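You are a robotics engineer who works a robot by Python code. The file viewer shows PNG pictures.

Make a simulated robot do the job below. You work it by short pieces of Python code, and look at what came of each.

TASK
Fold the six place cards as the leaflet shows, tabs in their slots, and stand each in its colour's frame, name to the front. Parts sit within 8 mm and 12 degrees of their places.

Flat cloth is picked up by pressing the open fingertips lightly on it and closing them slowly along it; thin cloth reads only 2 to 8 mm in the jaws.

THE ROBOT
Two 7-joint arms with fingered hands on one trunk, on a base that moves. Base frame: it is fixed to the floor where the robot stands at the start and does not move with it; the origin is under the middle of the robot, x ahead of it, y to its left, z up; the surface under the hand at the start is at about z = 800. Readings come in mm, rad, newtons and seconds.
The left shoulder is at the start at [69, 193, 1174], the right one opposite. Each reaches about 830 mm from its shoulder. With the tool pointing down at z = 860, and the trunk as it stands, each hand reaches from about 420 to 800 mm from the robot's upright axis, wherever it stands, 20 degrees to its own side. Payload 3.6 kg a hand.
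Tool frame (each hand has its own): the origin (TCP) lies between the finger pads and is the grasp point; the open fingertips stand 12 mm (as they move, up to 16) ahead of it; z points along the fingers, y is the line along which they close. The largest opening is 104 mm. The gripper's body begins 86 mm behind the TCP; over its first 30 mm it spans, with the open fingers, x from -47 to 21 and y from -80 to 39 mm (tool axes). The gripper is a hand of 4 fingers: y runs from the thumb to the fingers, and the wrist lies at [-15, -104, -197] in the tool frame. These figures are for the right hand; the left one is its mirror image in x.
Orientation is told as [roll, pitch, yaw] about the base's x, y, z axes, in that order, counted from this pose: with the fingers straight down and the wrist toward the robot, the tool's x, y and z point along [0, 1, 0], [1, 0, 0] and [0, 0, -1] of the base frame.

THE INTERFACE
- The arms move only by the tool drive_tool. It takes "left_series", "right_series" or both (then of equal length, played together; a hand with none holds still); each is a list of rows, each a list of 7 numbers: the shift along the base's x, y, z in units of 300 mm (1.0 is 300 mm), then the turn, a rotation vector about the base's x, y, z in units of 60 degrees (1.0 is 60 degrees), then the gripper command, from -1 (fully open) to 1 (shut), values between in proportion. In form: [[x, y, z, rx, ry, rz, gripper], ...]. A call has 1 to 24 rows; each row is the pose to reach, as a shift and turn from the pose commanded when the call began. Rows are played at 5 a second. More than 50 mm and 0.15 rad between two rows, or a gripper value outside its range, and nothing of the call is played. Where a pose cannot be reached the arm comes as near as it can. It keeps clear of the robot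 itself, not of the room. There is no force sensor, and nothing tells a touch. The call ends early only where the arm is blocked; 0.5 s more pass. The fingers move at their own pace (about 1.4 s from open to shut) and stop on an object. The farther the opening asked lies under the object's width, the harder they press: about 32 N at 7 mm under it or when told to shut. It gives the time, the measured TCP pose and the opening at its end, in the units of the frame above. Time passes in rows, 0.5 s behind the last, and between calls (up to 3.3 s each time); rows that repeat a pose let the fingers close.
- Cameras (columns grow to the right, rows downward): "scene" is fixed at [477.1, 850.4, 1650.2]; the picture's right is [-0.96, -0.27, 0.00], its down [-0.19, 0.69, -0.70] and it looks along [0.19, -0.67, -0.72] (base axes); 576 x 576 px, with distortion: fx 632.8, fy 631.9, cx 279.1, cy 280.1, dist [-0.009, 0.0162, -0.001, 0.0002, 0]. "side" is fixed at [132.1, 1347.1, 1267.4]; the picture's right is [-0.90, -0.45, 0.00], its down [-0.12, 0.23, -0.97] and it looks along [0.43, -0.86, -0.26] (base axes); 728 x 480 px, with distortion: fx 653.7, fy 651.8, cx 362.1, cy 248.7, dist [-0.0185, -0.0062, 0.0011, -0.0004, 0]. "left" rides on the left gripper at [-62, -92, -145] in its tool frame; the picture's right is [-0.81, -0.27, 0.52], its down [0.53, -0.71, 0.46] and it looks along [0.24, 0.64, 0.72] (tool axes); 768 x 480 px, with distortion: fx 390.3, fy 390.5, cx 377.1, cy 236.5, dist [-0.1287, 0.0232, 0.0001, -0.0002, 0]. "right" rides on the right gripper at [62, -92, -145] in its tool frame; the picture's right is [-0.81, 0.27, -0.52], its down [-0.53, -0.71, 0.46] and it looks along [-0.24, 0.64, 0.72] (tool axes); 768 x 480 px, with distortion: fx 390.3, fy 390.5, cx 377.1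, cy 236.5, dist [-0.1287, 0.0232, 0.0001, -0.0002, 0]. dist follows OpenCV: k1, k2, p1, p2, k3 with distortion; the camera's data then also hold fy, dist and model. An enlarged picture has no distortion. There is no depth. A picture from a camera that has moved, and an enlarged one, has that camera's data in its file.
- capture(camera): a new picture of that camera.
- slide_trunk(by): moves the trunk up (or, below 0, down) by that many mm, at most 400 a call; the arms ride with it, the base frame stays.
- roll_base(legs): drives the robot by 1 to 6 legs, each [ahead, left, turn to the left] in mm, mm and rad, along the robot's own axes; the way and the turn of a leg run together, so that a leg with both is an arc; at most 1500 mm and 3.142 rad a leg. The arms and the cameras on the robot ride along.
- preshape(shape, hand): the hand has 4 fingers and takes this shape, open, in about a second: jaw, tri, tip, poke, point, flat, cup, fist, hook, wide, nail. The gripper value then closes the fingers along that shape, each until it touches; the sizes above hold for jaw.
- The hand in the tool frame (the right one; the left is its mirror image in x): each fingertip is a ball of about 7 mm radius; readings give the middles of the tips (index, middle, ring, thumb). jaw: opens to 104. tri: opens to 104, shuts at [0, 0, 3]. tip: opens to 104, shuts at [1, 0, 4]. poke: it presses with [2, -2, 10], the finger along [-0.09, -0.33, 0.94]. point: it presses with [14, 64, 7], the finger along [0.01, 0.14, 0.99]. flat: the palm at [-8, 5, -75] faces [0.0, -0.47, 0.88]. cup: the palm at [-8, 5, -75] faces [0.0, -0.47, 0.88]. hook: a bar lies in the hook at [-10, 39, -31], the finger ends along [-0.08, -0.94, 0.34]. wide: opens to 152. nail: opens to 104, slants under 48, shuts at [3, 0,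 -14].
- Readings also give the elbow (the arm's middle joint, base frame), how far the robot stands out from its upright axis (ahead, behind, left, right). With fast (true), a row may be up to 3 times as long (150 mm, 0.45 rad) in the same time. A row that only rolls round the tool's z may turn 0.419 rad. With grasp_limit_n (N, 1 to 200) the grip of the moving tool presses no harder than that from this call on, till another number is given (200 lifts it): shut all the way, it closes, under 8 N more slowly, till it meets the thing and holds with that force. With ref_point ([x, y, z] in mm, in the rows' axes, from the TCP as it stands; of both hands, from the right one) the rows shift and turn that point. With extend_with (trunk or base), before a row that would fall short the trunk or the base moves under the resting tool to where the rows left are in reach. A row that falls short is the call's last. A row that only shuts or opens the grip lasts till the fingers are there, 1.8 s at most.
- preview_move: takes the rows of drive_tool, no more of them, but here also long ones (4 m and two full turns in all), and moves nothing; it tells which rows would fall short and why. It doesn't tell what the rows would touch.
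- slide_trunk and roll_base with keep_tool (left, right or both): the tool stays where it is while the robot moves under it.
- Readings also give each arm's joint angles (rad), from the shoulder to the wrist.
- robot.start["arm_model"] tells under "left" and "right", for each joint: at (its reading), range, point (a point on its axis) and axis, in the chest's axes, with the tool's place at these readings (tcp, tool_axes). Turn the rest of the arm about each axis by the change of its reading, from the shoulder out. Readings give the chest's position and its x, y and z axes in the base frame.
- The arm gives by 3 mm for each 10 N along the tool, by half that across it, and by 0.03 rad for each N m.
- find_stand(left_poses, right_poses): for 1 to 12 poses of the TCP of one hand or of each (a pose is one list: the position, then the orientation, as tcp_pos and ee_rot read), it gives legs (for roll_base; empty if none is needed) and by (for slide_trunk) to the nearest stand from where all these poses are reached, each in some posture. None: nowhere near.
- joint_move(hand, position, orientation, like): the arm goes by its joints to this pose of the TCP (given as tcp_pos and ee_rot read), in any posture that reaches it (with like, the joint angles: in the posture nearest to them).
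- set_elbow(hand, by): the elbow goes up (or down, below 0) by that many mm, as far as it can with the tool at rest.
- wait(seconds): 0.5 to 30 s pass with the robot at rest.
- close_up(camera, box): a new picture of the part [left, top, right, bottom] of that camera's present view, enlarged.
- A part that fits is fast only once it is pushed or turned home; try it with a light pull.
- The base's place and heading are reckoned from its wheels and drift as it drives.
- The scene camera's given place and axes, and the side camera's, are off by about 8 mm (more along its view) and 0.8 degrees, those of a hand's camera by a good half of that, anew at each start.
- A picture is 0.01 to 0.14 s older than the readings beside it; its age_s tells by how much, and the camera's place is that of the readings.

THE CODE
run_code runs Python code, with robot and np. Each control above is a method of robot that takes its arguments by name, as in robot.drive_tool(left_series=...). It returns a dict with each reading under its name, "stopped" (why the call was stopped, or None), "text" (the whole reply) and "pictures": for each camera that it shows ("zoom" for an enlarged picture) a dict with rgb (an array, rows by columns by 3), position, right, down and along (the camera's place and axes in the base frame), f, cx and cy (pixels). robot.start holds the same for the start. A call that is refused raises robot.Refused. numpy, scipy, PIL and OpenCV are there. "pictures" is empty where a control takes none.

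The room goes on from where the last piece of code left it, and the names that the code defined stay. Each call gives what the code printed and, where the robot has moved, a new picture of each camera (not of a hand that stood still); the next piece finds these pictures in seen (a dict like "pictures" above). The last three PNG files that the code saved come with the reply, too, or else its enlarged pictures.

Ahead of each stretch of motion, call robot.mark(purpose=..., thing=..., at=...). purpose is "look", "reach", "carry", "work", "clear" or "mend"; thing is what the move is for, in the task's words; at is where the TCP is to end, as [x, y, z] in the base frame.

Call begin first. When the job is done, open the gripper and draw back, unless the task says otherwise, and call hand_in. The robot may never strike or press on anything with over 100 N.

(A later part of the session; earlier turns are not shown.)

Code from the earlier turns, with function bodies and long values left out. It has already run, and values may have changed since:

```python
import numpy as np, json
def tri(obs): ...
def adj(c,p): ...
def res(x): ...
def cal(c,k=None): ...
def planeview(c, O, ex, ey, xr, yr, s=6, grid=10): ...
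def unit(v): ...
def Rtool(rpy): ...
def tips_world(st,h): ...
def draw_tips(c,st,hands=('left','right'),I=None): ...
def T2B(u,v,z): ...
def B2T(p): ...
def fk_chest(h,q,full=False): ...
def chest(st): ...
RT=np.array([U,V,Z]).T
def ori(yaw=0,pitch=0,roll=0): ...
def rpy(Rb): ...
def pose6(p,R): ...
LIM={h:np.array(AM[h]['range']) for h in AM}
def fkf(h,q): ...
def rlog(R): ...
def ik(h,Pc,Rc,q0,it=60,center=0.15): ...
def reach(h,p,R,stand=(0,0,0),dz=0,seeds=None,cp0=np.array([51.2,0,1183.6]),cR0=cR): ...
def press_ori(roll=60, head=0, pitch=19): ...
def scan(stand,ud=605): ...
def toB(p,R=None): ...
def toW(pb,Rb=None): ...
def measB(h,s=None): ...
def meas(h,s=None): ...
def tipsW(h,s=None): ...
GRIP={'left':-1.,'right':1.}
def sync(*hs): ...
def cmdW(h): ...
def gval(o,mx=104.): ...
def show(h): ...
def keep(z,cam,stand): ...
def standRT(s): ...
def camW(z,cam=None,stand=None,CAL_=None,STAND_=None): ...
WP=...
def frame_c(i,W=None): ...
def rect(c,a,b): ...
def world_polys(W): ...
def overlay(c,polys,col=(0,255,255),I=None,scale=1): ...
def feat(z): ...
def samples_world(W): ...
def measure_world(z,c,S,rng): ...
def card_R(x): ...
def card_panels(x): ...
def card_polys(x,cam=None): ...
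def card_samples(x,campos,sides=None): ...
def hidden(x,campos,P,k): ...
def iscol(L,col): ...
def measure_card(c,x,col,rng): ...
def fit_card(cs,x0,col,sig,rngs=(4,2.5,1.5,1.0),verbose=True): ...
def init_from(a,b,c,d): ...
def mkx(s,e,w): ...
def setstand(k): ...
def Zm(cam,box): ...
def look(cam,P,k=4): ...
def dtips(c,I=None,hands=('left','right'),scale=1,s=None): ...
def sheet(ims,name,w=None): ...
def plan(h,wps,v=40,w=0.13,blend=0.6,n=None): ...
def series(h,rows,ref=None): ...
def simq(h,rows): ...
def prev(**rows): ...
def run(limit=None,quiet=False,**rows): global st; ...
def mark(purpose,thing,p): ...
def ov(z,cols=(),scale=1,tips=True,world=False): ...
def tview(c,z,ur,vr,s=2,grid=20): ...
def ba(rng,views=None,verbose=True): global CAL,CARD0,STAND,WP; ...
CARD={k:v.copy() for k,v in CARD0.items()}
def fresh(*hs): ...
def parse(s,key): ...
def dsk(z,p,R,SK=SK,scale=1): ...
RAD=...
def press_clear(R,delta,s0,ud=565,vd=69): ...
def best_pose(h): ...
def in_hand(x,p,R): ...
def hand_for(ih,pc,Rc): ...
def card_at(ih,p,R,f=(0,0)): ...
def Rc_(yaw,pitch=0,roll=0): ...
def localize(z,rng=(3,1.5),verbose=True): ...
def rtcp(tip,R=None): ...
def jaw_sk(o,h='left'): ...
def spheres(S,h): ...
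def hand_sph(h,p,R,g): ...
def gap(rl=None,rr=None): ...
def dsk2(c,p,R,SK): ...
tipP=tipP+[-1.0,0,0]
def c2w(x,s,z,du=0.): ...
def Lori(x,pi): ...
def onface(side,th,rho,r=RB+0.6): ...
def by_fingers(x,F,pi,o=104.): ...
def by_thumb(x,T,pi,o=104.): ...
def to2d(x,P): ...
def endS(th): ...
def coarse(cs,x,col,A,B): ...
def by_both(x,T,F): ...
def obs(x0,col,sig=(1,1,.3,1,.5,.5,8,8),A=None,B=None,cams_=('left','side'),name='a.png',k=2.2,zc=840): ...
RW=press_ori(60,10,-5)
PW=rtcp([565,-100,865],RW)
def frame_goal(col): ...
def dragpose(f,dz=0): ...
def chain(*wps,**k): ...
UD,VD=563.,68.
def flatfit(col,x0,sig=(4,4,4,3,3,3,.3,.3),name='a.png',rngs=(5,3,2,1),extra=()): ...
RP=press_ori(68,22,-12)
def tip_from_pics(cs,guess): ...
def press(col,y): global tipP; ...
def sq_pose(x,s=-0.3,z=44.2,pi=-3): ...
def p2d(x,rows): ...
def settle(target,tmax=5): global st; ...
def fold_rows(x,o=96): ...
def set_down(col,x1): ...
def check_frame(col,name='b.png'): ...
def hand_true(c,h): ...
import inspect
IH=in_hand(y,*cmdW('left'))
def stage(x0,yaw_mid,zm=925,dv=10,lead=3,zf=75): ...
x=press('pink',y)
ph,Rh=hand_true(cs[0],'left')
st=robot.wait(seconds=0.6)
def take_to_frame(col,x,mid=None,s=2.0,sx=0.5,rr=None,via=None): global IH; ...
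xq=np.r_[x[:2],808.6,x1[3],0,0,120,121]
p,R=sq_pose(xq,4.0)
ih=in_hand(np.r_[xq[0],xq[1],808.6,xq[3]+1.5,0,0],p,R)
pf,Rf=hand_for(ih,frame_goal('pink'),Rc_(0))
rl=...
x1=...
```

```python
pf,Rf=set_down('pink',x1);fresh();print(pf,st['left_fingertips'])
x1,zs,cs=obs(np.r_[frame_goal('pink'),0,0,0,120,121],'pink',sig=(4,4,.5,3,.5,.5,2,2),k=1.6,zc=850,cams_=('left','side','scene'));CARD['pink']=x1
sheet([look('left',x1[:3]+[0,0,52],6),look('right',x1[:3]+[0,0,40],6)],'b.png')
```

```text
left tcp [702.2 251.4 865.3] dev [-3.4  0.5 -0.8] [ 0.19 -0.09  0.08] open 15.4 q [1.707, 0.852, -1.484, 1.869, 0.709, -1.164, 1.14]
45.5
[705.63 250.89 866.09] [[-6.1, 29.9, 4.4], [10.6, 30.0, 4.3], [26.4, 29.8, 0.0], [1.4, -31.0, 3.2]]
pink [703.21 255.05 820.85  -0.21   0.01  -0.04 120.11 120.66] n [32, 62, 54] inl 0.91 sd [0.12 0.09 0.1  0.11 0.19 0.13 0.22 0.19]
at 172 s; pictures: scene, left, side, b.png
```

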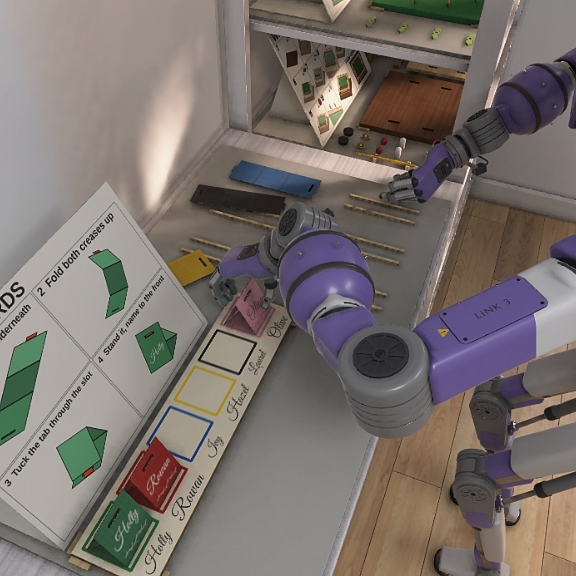

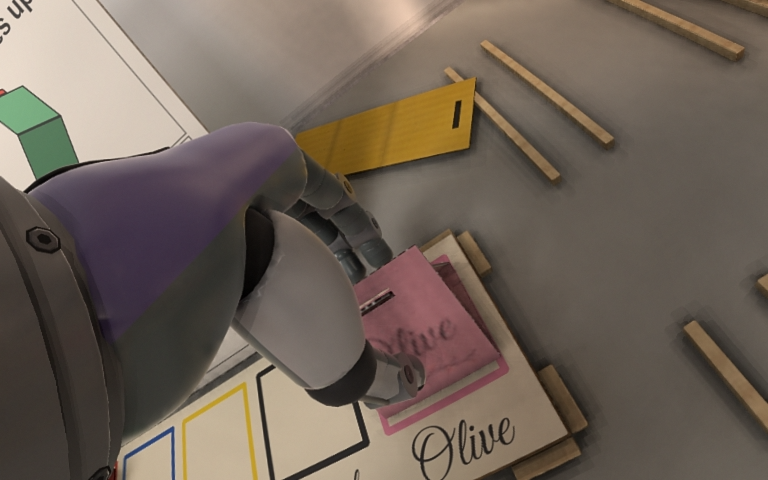

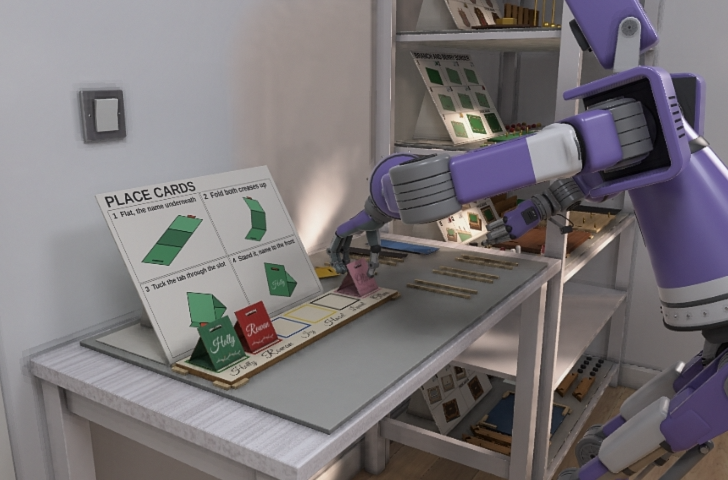

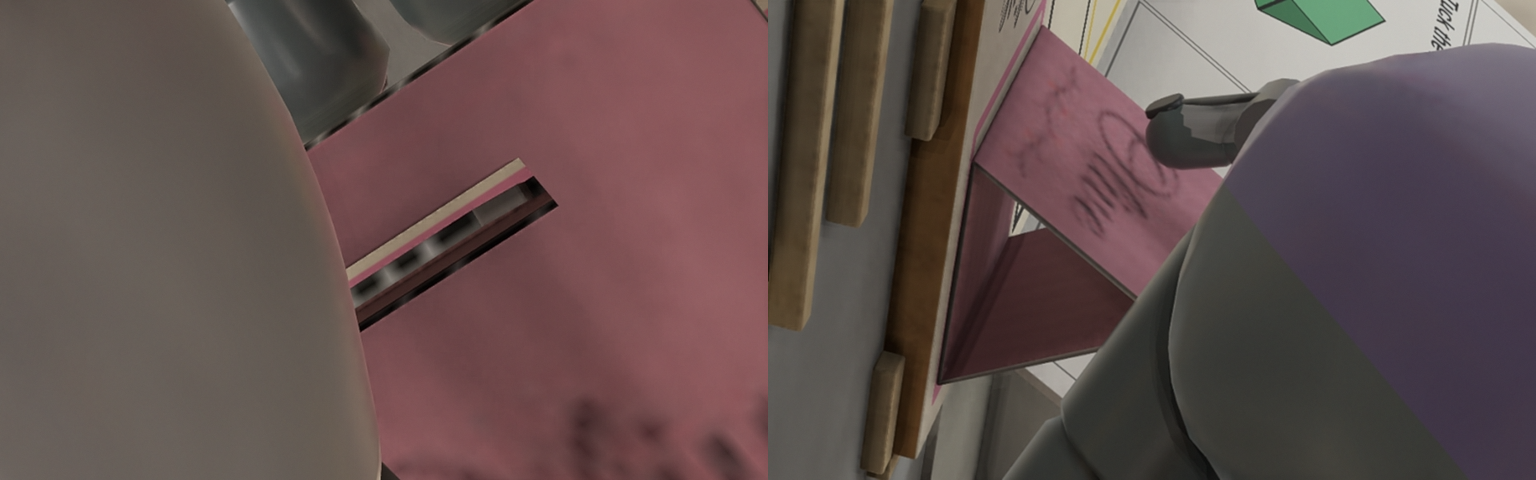

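```python
print(LIM)
z=look('left',[800,100,815],1.0);cl=localize(z)
for col in('yellow','black','blue'):
    zs=[look('side',CARD[col][:3],5),look('scene',CARD[col][:3],4)];cs=[camW(q) for q in zs]+[cl]
    CARD[col]=fit_card(cs,CARD[col],col,(3,3,2,2,2,2,.5,.5),rngs=(3,2,1))
I=overlay(cl,world_polys(WP))
for col in('yellow','black','blue'): overlay(cl,card_polys(CARD[col],cl),(255,255,0),I)
I.save('a.png')
sheet([look('left',CARD['yellow'][:3],2.5),ov(look('side',CARD['yellow'][:3],6),['yellow'],tips=False)],'b.png')
print(RT,st['robot x, y, heading'],st['chest position'],st['stands out'])
```

```text
{'left': array([[-1.15,  2.97],
       [-0.4 ,  2.57],
       [-2.57,  2.57],
       [ 0.03,  2.51],
       [-2.86,  2.86],
       [-2.01,  2.01],
       [-3.  ,  3.  ]]), 'right': array([[-1.15,  2.97],
       [-0.4 ,  2.57],
       [-2.57,  2.57],
       [ 0.03,  2.51],
       [-2.86,  2.86],
       [-2.01,  2.01],
       [-3.  ,  3.  ]])}
localize left 170 [ 2.1 -0.6  0.8] [-0.12  0.12 -0.  ]
yellow [889.15 238.09 813.39  56.15   1.48  -0.96   0.03   0.06] n [29, 41, 71] inl 0.99 sd [0.36 0.26 0.38 0.27 0.31 0.14 0.34 0.46]
black [ 849.45  -35.52  813.71 -168.93    1.1    -5.3     0.52   -0.23] n [73, 90, 0] inl 0.75 sd [0.17 0.21 0.15 0.17 0.21 0.11 0.33 0.37]
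blue [ 818.68 -126.98  815.55    0.02   -0.15   -0.36    0.07    0.18] n [73, 90, 0] inl 0.99 sd [0.13 0.19 0.12 0.13 0.17 0.09 0.25 0.31]
[[ 0.99  0.11  0.  ]
 [-0.11  0.99  0.  ]
 [ 0.    0.    1.  ]] [151.1, 71.7, -0.104] [202.0, 66.1, 1183.1] [626.0, 260.0, 475.0, 568.0]
at 172 s; pictures: a.png, b.png
```

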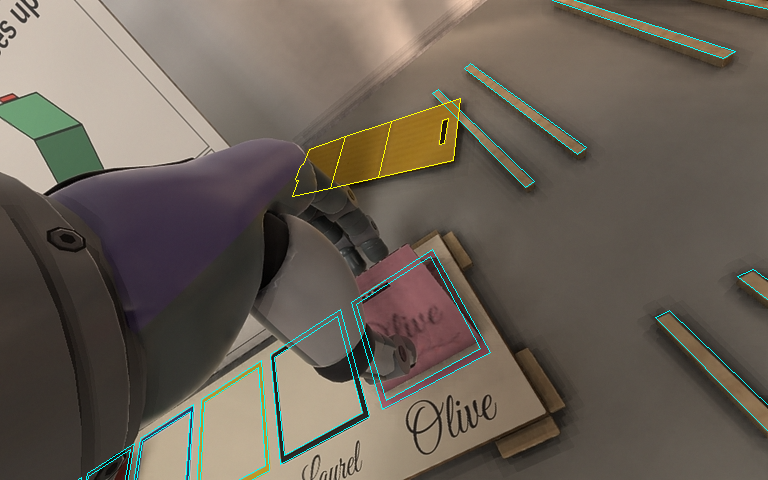

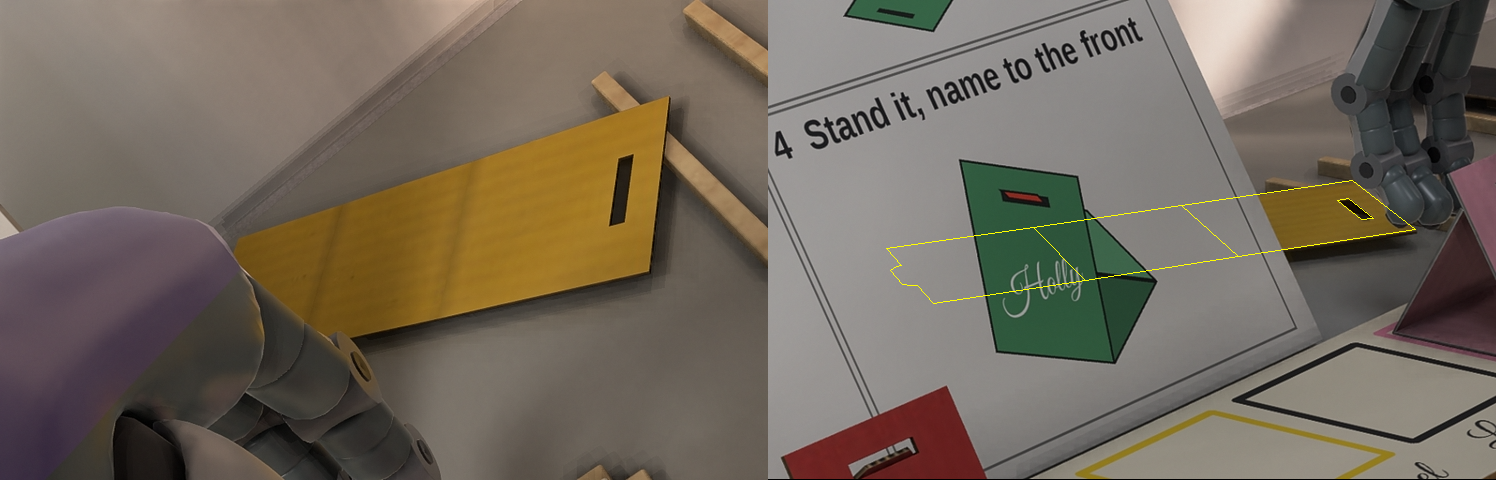

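```python
PHI0=np.arctan2(RT[1,0],RT[0,0])
def standT(su,sv,hd): b=RT@[su,sv,0];return (b[0],b[1],PHI0+np.radians(hd))
qL_pick=[1.43,0.37,-1.06,1.3,1.05,-1.08,-0.13];qL_lay=[1.74,0.16,-1.56,1.23,1.85,-1.79,-2.05];qL_sc=[1.97,0.18,-1.59,1.67,1.5,-1.37,-0.09];qL_fr=[1.71,0.85,-1.48,1.87,0.71,-1.16,1.14];qR_p=[0.54,0.8,-0.97,2.24,-0.16,-0.42,-0.72]
def pinch(col,s,side=-1):
    c=CARD[col];p=c[:3]+card_R(c)@[s,0,12];return p,ori(c[3]+90*side,0)
def poses(ud,vd):
    xx=np.r_[ud,vd,808.6,-90,0,0,43,25]
    return {'yel':('left',*pinch('yellow',-58),qL_pick),'blk':('left',*pinch('black',15,1),qL_pick),'blu':('left',*pinch('blue',-20),qL_pick),
     'layY':('left',np.array([ud,vd+58,829]),ori(-180),qL_lay),'layB':('left',np.array([ud,vd+20,829]),ori(-180),qL_lay),'layK':('left',np.array([ud,vd-15,829]),ori(0),qL_fr),
     'scoop':('left',*by_fingers(xx,(100,22),-30)[:2],qL_sc),'sq':('left',*sq_pose(xx),qL_sc),
     'frK':('left',frame_goal('black')+[0,0,44],ori(0,-3),qL_fr),'frB':('left',frame_goal('blue')+[0,0,44],ori(0,-3),qL_fr),
     'press':('right',rtcp([ud-27,vd+1.5,816]),RP,qR_p),'back':('right',rtcp([ud-53,vd-38,843]),RP,qR_p)}
def score(su,sv,hd,ud,vd,verbose=False):
    out={}
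    for k,(h,p,R,q0) in poses(ud,vd).items():
        q,ep,er,mg,j,el=reach(h,p,R,standT(su,sv,hd),seeds=[q0])[0];out[k]=(round(float(ep)),round(float(mg),2),j+1)
        if verbose: print(k,round(ep,1),round(er,1),round(mg,2),j+1,q.round(2),(el@RT).round())
    return out
print(score(142,88,0,563,68))
for su,sv,hd in((200,88,0),(200,0,0),(230,0,0),(200,0,-10),(230,-40,0),(260,0,0),(230,20,-10)):
    print((su,sv,hd),score(su,sv,hd,610,68))
```

```text
{'yel': (0, 0.61, 4), 'blk': (91, 0.27, 2), 'blu': (109, 0.17, 2), 'layY': (0, 0.36, 6), 'layB': (0, 0.36, 6), 'layK': (0, 0.36, 6), 'scoop': (0, 0.53, 2), 'sq': (0, 0.64, 4), 'frK': (0, 0.71, 4), 'frB': (0, 0.99, 4), 'press': (0, 0.27, 4), 'back': (0, 0.11, 4)}
(200, 88, 0) {'yel': (0, 0.85, 2), 'blk': (28, 0.26, 2), 'blu': (43, 0.0, 2), 'layY': (0, 0.38, 6), 'layB': (0, 0.37, 6), 'layK': (0, 0.34, 6), 'scoop': (0, 0.53, 2), 'sq': (0, 0.59, 4), 'frK': (0, 0.47, 4), 'frB': (0, 0.75, 4), 'press': (0, 0.24, 4), 'back': (0, 0.09, 4)}
(200, 0, 0) {'yel': (0, 0.99, 2), 'blk': (0, 0.41, 2), 'blu': (1, 0.12, 2), 'layY': (0, 0.36, 6), 'layB': (0, 0.37, 6), 'layK': (0, 0.24, 4), 'scoop': (0, 0.66, 6), 'sq': (0, 0.52, 4), 'frK': (0, 0.59, 4), 'frB': (0, 1.03, 4), 'press': (0, 0.34, 4), 'back': (0, 0.15, 4)}
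(230, 0, 0) {'yel': (0, 1.04, 6), 'blk': (0, 0.55, 2), 'blu': (0, 0.36, 2), 'layY': (0, 0.39, 6), 'layB': (0, 0.41, 6), 'layK': (0, 0.15, 4), 'scoop': (0, 0.55, 4), 'sq': (0, 0.4, 4), 'frK': (0, 0.48, 4), 'frB': (0, 0.92, 4), 'press': (0, 0.29, 4), 'back': (0, 0.1, 4)}
(200, 0, -10) {'yel': (0, 1.09, 6), 'blk': (0, 0.75, 2), 'blu': (0, 0.57, 2), 'layY': (0, 0.39, 6), 'layB': (0, 0.41, 6), 'layK': (0, 0.12, 4), 'scoop': (0, 0.51, 4), 'sq': (0, 0.39, 4), 'frK': (0, 0.5, 4), 'frB': (0, 0.86, 2), 'press': (0, 0.42, 4), 'back': (0, 0.23, 4)}
(230, -40, 0) {'yel': (0, 1.05, 6), 'blk': (0, 0.65, 2), 'blu': (0, 0.48, 2), 'layY': (0, 0.37, 6), 'layB': (0, 0.39, 6), 'layK': (0, 0.1, 4), 'scoop': (0, 0.48, 4), 'sq': (0, 0.4, 4), 'frK': (0, 0.56, 4), 'frB': (0, 1.04, 2), 'press': (0, 0.36, 4), 'back': (0, 0.17, 4)}
(260, 0, 0) {'yel': (0, 1.01, 4), 'blk': (0, 0.65, 2), 'blu': (0, 0.46, 2), 'layY': (0, 0.42, 6), 'layB': (0, 0.44, 6), 'layK': (0, 0.07, 4), 'scoop': (0, 0.45, 4), 'sq': (0, 0.29, 4), 'frK': (0, 0.37, 4), 'frB': (0, 0.82, 4), 'press': (0, 0.25, 4), 'back': (0, 0.07, 4)}
(230, 20, -10) {'yel': (0, 1.0, 4), 'blk': (0, 0.79, 2), 'blu': (0, 0.6, 2), 'layY': (0, 0.43, 6), 'layB': (0, 0.45, 6), 'layK': (0, 0.08, 4), 'scoop': (0, 0.45, 4), 'sq': (0, 0.28, 4), 'frK': (0, 0.36, 4), 'frB': (0, 0.76, 2), 'press': (0, 0.33, 4), 'back': (0, 0.15, 4)}
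at 172 s; pictures: none, as the robot has not moved
```

```python
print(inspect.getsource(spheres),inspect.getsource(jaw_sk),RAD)
LA=np.array([762,817.]);LB=np.array([910,1074.])
def d_leaf(P):
    d=LB-LA;t=np.clip(((P[:,[0,2]]-LA)@d)/(d@d),0,1);q=LA+t[:,None]*d
    return np.sqrt(((P[:,[0,2]]-q)**2).sum(1)+np.maximum(0,291-P[:,1])**2)
def d_card(P,c):
    q=np.abs(P[:,1]-c[1])-34;pts=np.array([[-30,0],[6,62.4],[0,52],[30,0]],float)+[c[0],c[2]];dd=[]
    for a,b in zip(pts,pts[1:]):
        t=np.clip(((P[:,[0,2]]-a)@(b-a))/((b-a)@(b-a)),0,1);dd.append(np.linalg.norm(P[:,[0,2]]-a-t[:,None]*(b-a),axis=1))
    return np.hypot(np.min(dd,0),np.maximum(q,0))
PLACED=['green','red','pink']
def clear(rows,h='left'):
    out=[]
    for r in rows:
        P,rad=hand_sph(h,*r);out.append((int((d_leaf(P)-rad).min()),int(min((d_card(P,CARD[k])-rad).min() for k in PLACED))))
    return out
def nail_pose(c,s,side=-1,pitch=0.7,roll=0,press=2.5,b=0):
    R=ori(c[3]+90*side,pitch,roll);q=c[:3]+card_R(c)@[s,b,0]-[0,0,press]
    return q-R@[0,0,13.3],R
for s in(-65,-55,-45,-25):
    p,R=nail_pose(CARD['yellow'],s,-1,2.5,-4.3,2.4);print(s,p.round(1),clear([(p,R,gval(60)),(p+[0,0,20],R,gval(60)),(p+[0,0,60],R,gval(60))]),[np.round(a,2) for a in reach('left',p,R,standT(142,88,0),seeds=[qL_pick])[0]])
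```

```text
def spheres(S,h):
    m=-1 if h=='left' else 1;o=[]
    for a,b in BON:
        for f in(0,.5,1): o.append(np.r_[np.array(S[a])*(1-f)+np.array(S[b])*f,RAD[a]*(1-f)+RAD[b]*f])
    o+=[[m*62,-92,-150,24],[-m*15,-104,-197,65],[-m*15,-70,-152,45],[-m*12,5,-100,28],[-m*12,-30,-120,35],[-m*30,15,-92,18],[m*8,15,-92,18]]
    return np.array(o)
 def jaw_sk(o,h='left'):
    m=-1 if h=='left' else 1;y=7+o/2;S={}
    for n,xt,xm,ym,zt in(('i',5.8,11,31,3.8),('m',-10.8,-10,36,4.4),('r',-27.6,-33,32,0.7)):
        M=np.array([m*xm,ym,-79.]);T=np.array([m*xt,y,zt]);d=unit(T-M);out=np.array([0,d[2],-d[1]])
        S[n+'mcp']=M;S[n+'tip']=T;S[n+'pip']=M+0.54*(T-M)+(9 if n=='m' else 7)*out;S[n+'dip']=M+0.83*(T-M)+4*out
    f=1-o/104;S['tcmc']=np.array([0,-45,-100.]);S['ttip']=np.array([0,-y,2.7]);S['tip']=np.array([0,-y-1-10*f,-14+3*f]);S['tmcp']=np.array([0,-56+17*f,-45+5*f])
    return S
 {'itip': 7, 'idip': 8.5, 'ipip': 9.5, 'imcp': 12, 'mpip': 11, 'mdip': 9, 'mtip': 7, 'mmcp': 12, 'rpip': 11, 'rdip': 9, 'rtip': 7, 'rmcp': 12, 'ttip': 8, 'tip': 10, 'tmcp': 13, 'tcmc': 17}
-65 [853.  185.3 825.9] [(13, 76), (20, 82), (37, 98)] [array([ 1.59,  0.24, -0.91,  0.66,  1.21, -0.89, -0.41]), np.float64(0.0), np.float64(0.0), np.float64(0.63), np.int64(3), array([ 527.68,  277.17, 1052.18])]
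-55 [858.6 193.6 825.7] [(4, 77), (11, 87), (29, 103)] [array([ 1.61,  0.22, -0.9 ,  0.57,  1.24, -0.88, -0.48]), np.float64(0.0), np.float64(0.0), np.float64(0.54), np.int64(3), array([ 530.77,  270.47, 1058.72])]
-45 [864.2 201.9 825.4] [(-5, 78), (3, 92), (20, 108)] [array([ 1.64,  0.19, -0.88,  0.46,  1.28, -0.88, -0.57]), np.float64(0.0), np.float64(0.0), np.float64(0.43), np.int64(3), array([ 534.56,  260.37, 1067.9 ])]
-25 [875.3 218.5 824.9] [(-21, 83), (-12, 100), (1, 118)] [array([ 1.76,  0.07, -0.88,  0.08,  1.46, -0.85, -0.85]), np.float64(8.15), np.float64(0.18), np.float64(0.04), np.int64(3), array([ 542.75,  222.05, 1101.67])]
at 172 s; pictures: none, as the robot has not moved
```

```python
p,R=nail_pose(CARD['yellow'],-65,-1,2.5,-4.3,2.4);P,rad=hand_sph('left',p,R,gval(60));d=d_leaf(P)-rad
for i in np.argsort(d)[:4]: print(P[i].round(),rad[i],d[i].round(1))
poly=[np.array([[762,291,817],[910,291,1074],[910,700,1074],[762,700,817.]])]
ims=[]
for z,c in((None,cl),):
    ims.append(overlay(c,poly,(255,0,0)))
for cam,k in(('scene',2),('side',2.2)):
    z=look(cam,[820,290,950],k);ims.append(overlay(camW(z),poly,(255,0,0)))
sheet(ims,'a.png',2000)
```

```text
[804. 250. 973.] 45.0 13.4
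[ 776.  273. 1017.] 65.0 24.2
[836. 222. 943.] 35.0 33.7
[816. 219. 924.] 17.0 55.3
at 172 s; pictures: a.png
```

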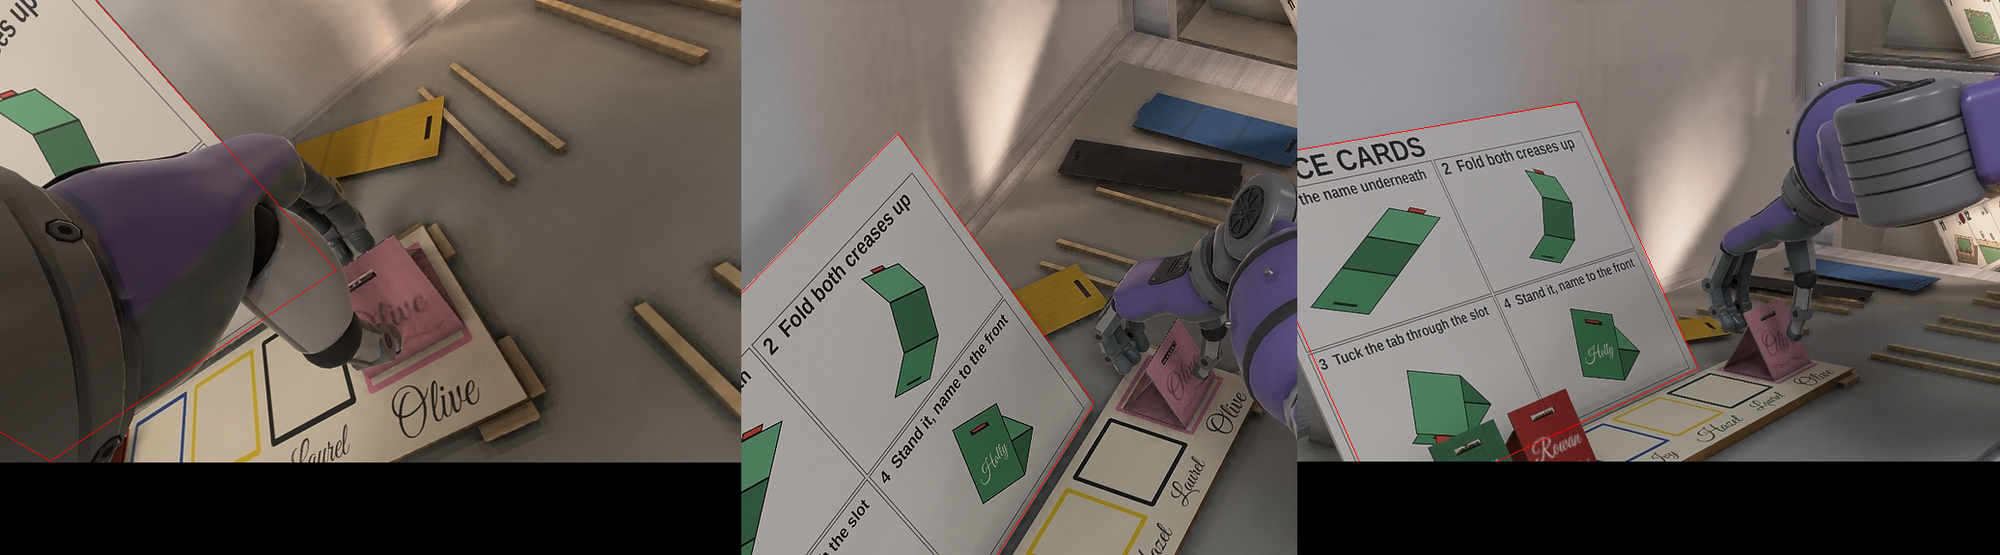

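```python
py,Ry_=nail_pose(CARD['yellow'],-62,-1,2.5,-5.5,1.9)
p,R=cmdW('left')
rl=plan('left',[(p+[-2,0,50],R,None,20),(p+[40,-45,66],ori(-15,-1),gval(54)),(py+[-22,-26,60],ori(-32,1,-2),gval(60)),(py+[-3,-4,22],Ry_,None,22),(py+[0,0,8],Ry_,None,10)],v=35)
print(py,len(rl),clear(rl));prev(left=rl)
```

```text
[854.85 187.99 826.32] 13 [(43, 13), (52, 18), (62, 25), (61, 34), (63, 34), (72, 37), (77, 52), (77, 74), (58, 84), (34, 83), (18, 81), (11, 80), (10, 80)]
sim left: err 0.0 margin (np.float64(0.58), 4) q [ 1.71  0.28 -1.25  0.62  1.56 -0.8  -0.42] elbow [ 502.  339. 1078.]
13 rows: every row is in reach | left fingertips at the last pose, as now bent (base frame): [[888.0, 72.0, 832.0], [899.0, 85.0, 830.0], [909.0, 98.0, 832.0], [846.0, 117.0, 829.0]]
at 172 s; pictures: scene, side
```

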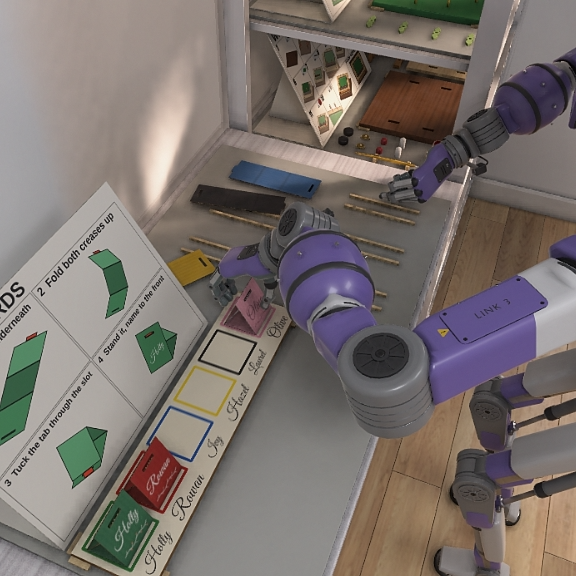

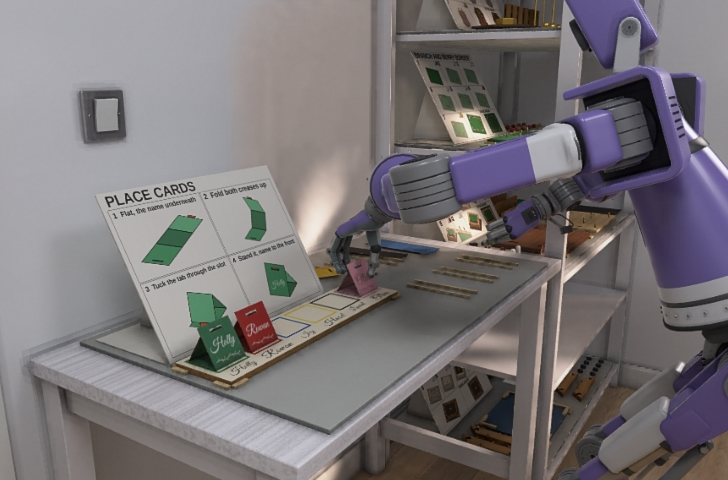

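```python
mark('reach','yellow place card',py)
run(left=rl);fresh();print(st['left_fingertips'])
def inspect_pinch(col,x0,ss,sig=(4,4,2,3,2,2,.4,.4),cams_=('side',),k=6):
    global cl,ph,Rh
    z=look('left',x0[:3],1.0);cl=localize(z);zs=[look(c,cmdW('left')[0],k) for c in cams_]
    y=fit_card([cl],x0,col,sig,rngs=(5,3,2,1))
    sheet([dtips(c,overlay(c,card_polys(y,c),(255,255,0))) for c in [cl]+[camW(q) for q in zs]],'a.png',1600)
    ph,Rh=hand_true(cl,'left');print('true-cmd',(ph-cmdW('left')[0]).round(1),np.degrees(rlog(Rh@cmdW('left')[1].T)).round(2))
    def pt(s,b):
        P=card_panels(y);o,a,bb,n,_=P[0] if abs(s)<=30 else P[1] if s<0 else P[2]
        return o+a*(s if abs(s)<=30 else abs(s)-30)+bb*b
    for s in ss: print(s,[(Rh.T@(pt(s,b)-ph)).round(1) for b in(-34,34)])
    return y
y=inspect_pinch('yellow',CARD['yellow'],(-68,-51))
sheet([look('scene',[820,270,960],3.5),look('side',[820,270,960],4)],'b.png')
```

```text
left tcp [851.9 188.6 834.1] dev [-3.   0.6 -0.2] [-0.2  -0.1  -0.07] open 59.0 q [1.689, 0.293, -1.23, 0.648, 1.529, -0.799, -0.401]
[[-5.6, 37.7, 3.9], [11.3, 37.2, 4.3], [27.3, 36.9, 0.0], [-0.4, -38.7, 3.7]]
localize left 69 [1.8 0.1 0.8] [-0.08 -0.06 -0.03]
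yellow [887.84 238.74 814.08  56.22   1.47  -0.71   0.14   0.15] n [65] inl 0.97 sd [0.32 0.17 0.6  0.19 0.4  0.5  0.41 0.41]
true-cmd [-0.2  0.2  0.3] [-0.3  -0.23  0.05]
-68 [array([-5.5, 32.6, 20.6]), array([ -5.8, -35.4,  18. ])]
-51 [array([11.5, 32.5, 19.4]), array([ 11.2, -35.4,  16.9])]
at 175 s; pictures: scene, left, side, a.png, b.png
```

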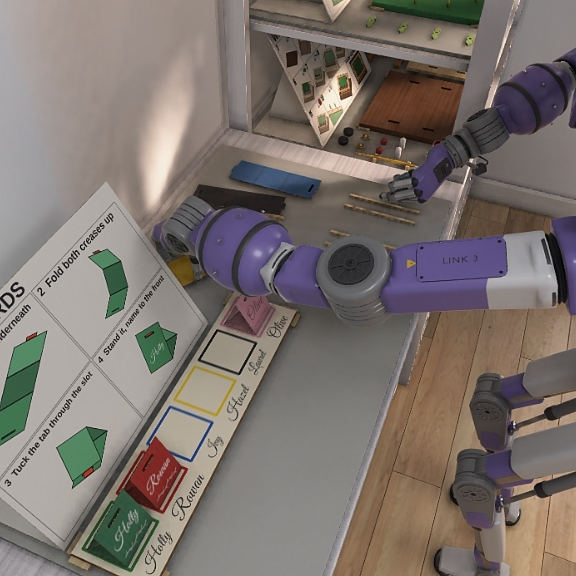

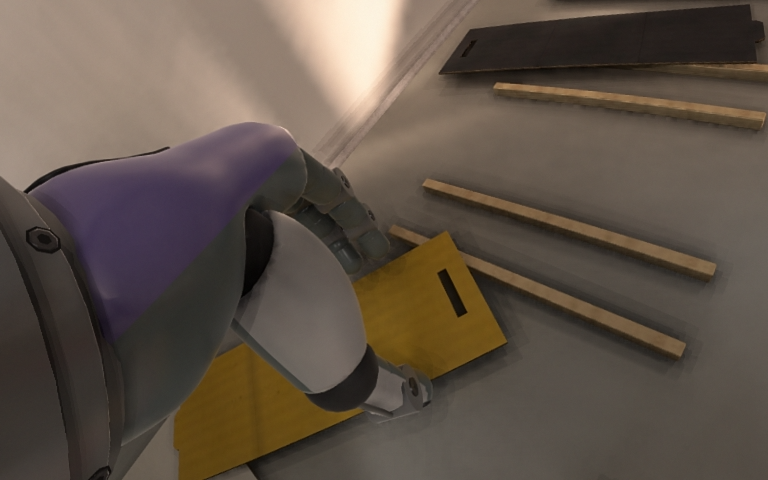

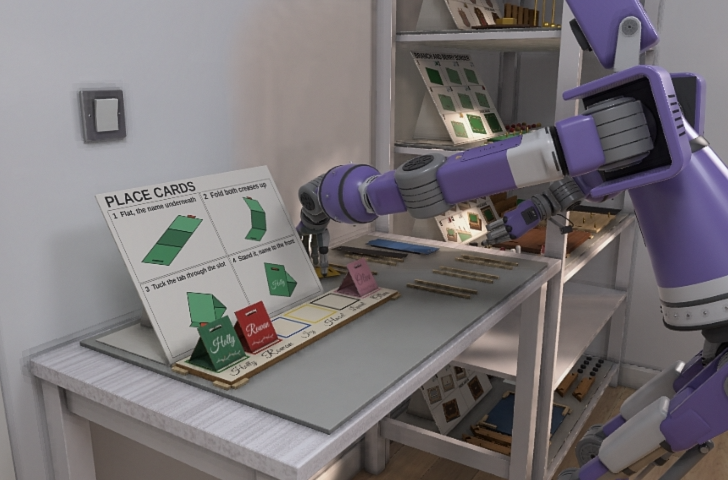

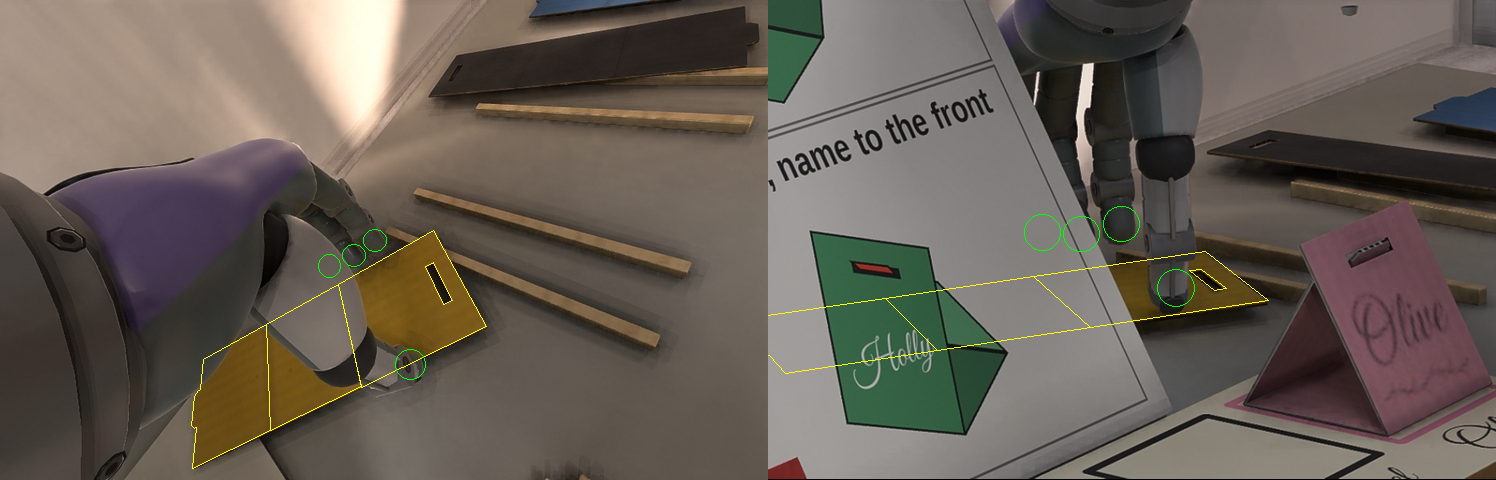

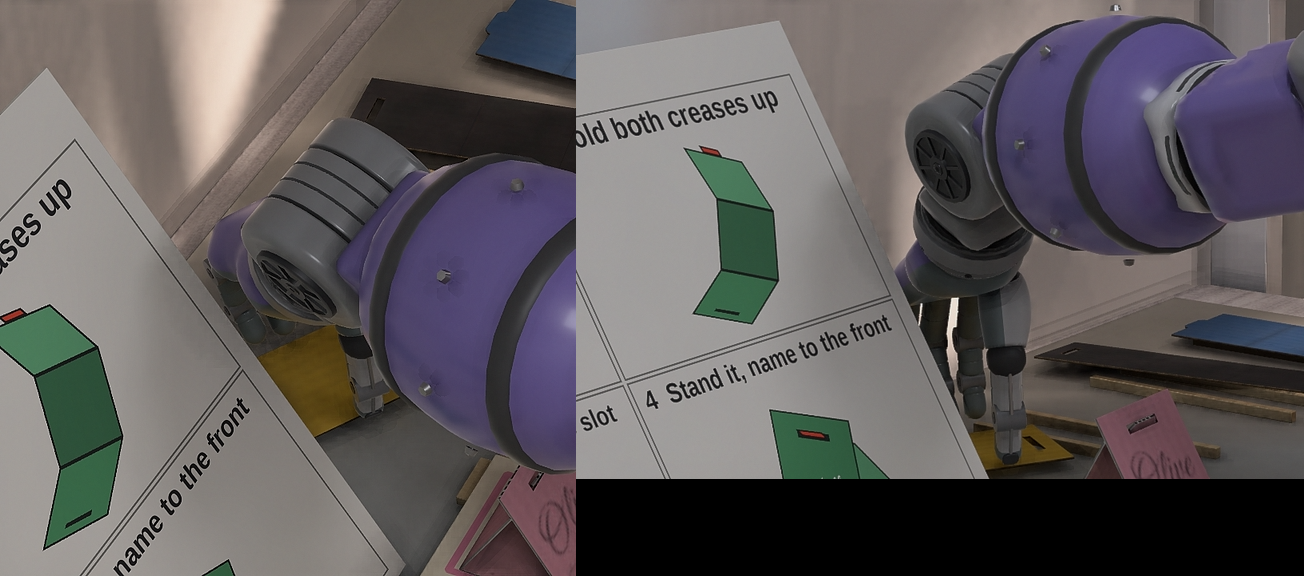

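```python
py=py-Ry_[:,1]*0.7
mark('reach','yellow place card',py)
run(left=[(py+[0,0,4.5],Ry_,gval(60)),(py+[0,0,1.8],Ry_,gval(60)),(py,Ry_,gval(60))],quiet=True)
run(left=[(py,Ry_,gval(38))],limit=5);print(st['left_fingertips']);fresh()
y=inspect_pinch('yellow',np.r_[y[:2],811,y[3],0,y[5],4,1],(-68,-51),sig=(4,4,3,3,3,3,4,4))
sheet([look('left',py+Ry_@[0,34,13],5),look('left',py+Ry_@[0,-34,13],5)],'b.png')
```

```text
left tcp [851.8 187.9 826.6] dev [-2.4 -0.4  0.3] [-0.06 -0.19 -0.12] open 50.9 q [1.677, 0.286, -1.227, 0.634, 1.527, -0.791, -0.415]
[[-5.6, 33.2, 4.5], [11.3, 35.1, 4.0], [27.1, 31.4, -0.6], [-1.0, -32.3, 2.9]]
localize left 68 [ 1.2 -1.   0.3] [-0.18  0.   -0.07]
yellow [885.85 239.79 812.54  56.95  -0.53  -1.73   4.46   1.38] n [63] inl 0.92 sd [0.43 0.23 0.91 0.22 0.85 0.68 1.24 1.37]
true-cmd [-0.8 -0.   0.9] [ 0.01 -0.13  0.  ]
-68 [array([-5.5, 32.5, 13.4]), array([ -6.5, -35.5,  12.5])]
-51 [array([11.5, 32.2, 12.9]), array([ 10.5, -35.8,  12. ])]
at 177 s; pictures: scene, left, side, a.png, b.png
```

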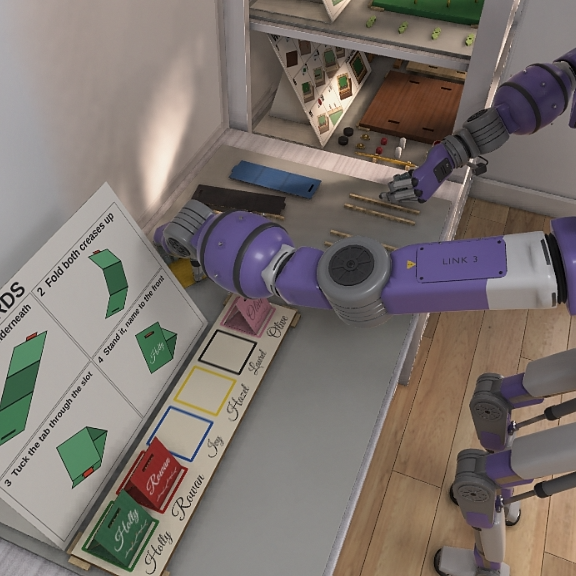

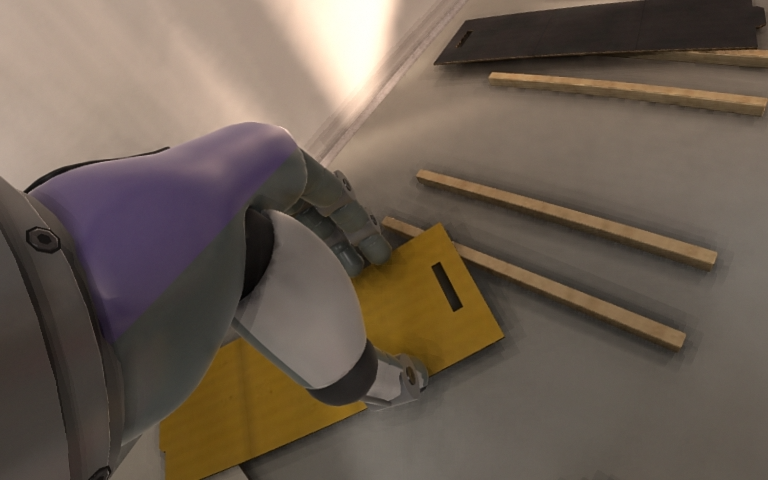

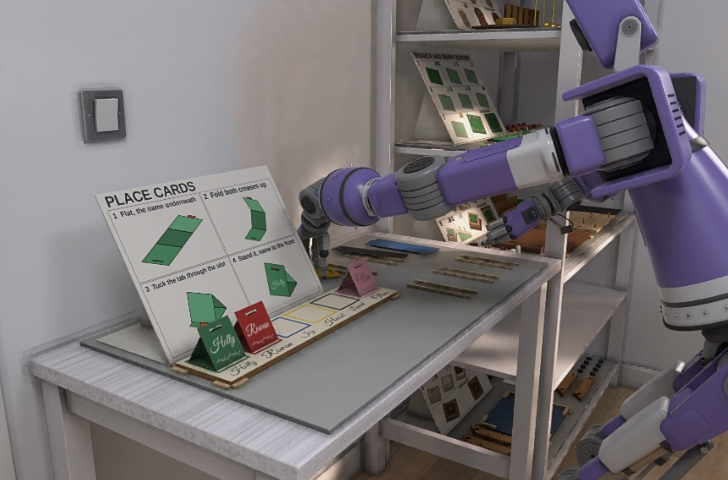

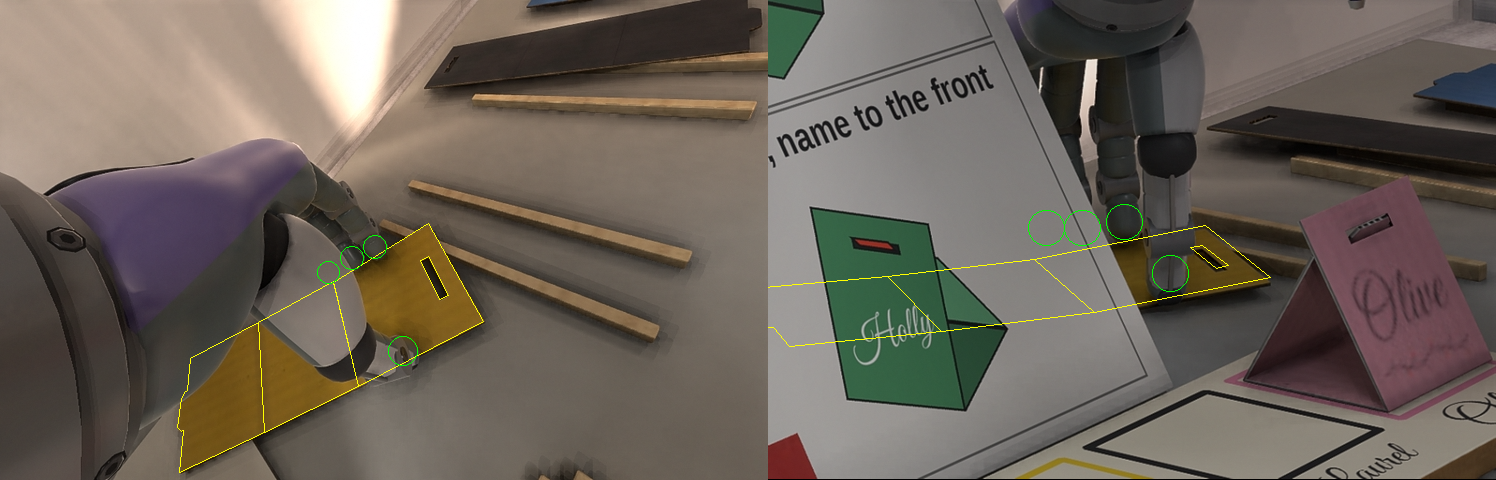

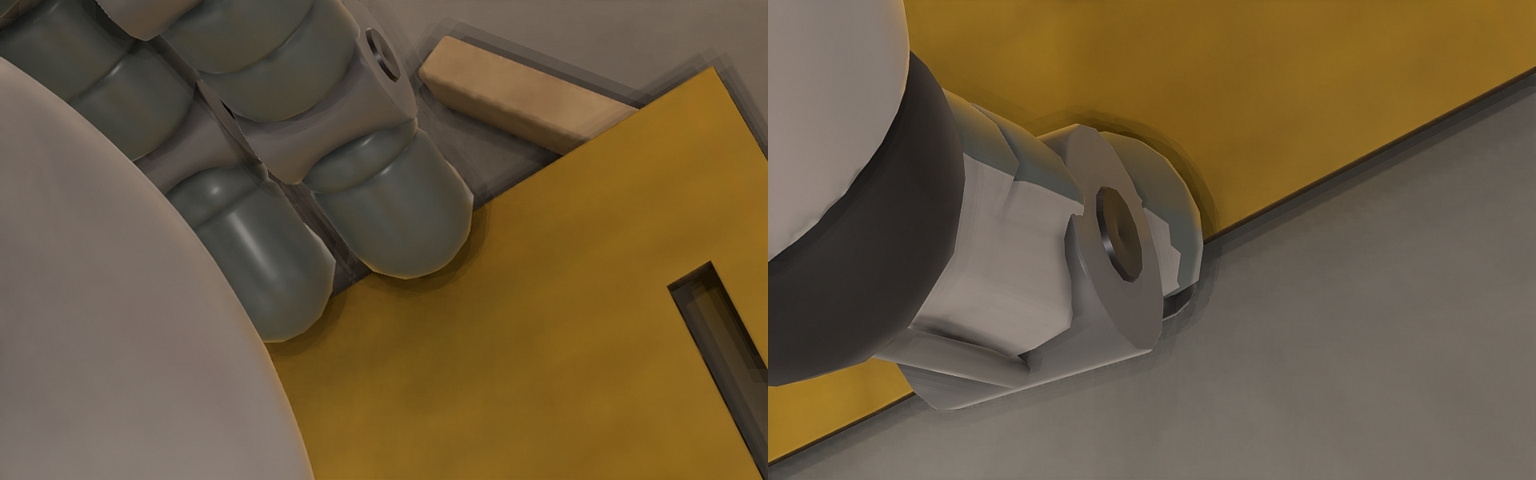

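```python
yf=y.copy();yf[4]=y[4]+y[6];yf[6:8]=0;yf[2]=y[2]-30*np.sin(np.radians(y[6]))
IH=in_hand(yf,*cmdW('left'));a=card_R([0,0,0,y[3],0,0])[:,0]
R1=ori(y[3]-90,1.5,0)
mark('carry','yellow place card',[UD,130,829])
run(left=plan('left',[(py+[0,0,6],ori(y[3]-90,2,-3),None,4),(py+[0,0,14]-4*a,R1,None,6),(py+[0,0,24]-40*a,R1,None,15)]))
fresh();print(st['left_fingertips'])
y=inspect_pinch('yellow',card_at(IH,*cmdW('left'),f=(0,0)),(-68,-51),sig=(4,4,6,3,5,3,4,2))
```

```text
left tcp [828.3 155.3 847.4] dev [-4.2  0.5 -2.9] [ 0.31 -0.05 -0.05] open 49.2 q [1.751, 0.387, -1.428, 1.016, 1.269, -0.775, 0.068]
[[-6.5, 31.4, 3.8], [11.2, 34.2, 4.2], [27.1, 28.1, 0.1], [-1.0, -32.3, 2.9]]
localize left 57 [2.  0.1 0.5] [-0.03  0.04 -0.09]
yellow [863.59 208.6  839.98  57.63  -3.49  -0.5    0.71  -0.61] n [64] inl 0.95 sd [0.41 0.14 0.83 0.18 0.74 0.55 1.21 1.18]
true-cmd [-0.7  0.2 -0.9] [ 0.22 -0.19 -0.03]
-68 [array([-5.3, 32. , 13.6]), array([ -6.1, -36. ,  12.4])]
-51 [array([11.7, 31.8, 12.9]), array([ 10.8, -36.2,  11.7])]
at 179 s; pictures: scene, left, side, a.png
```

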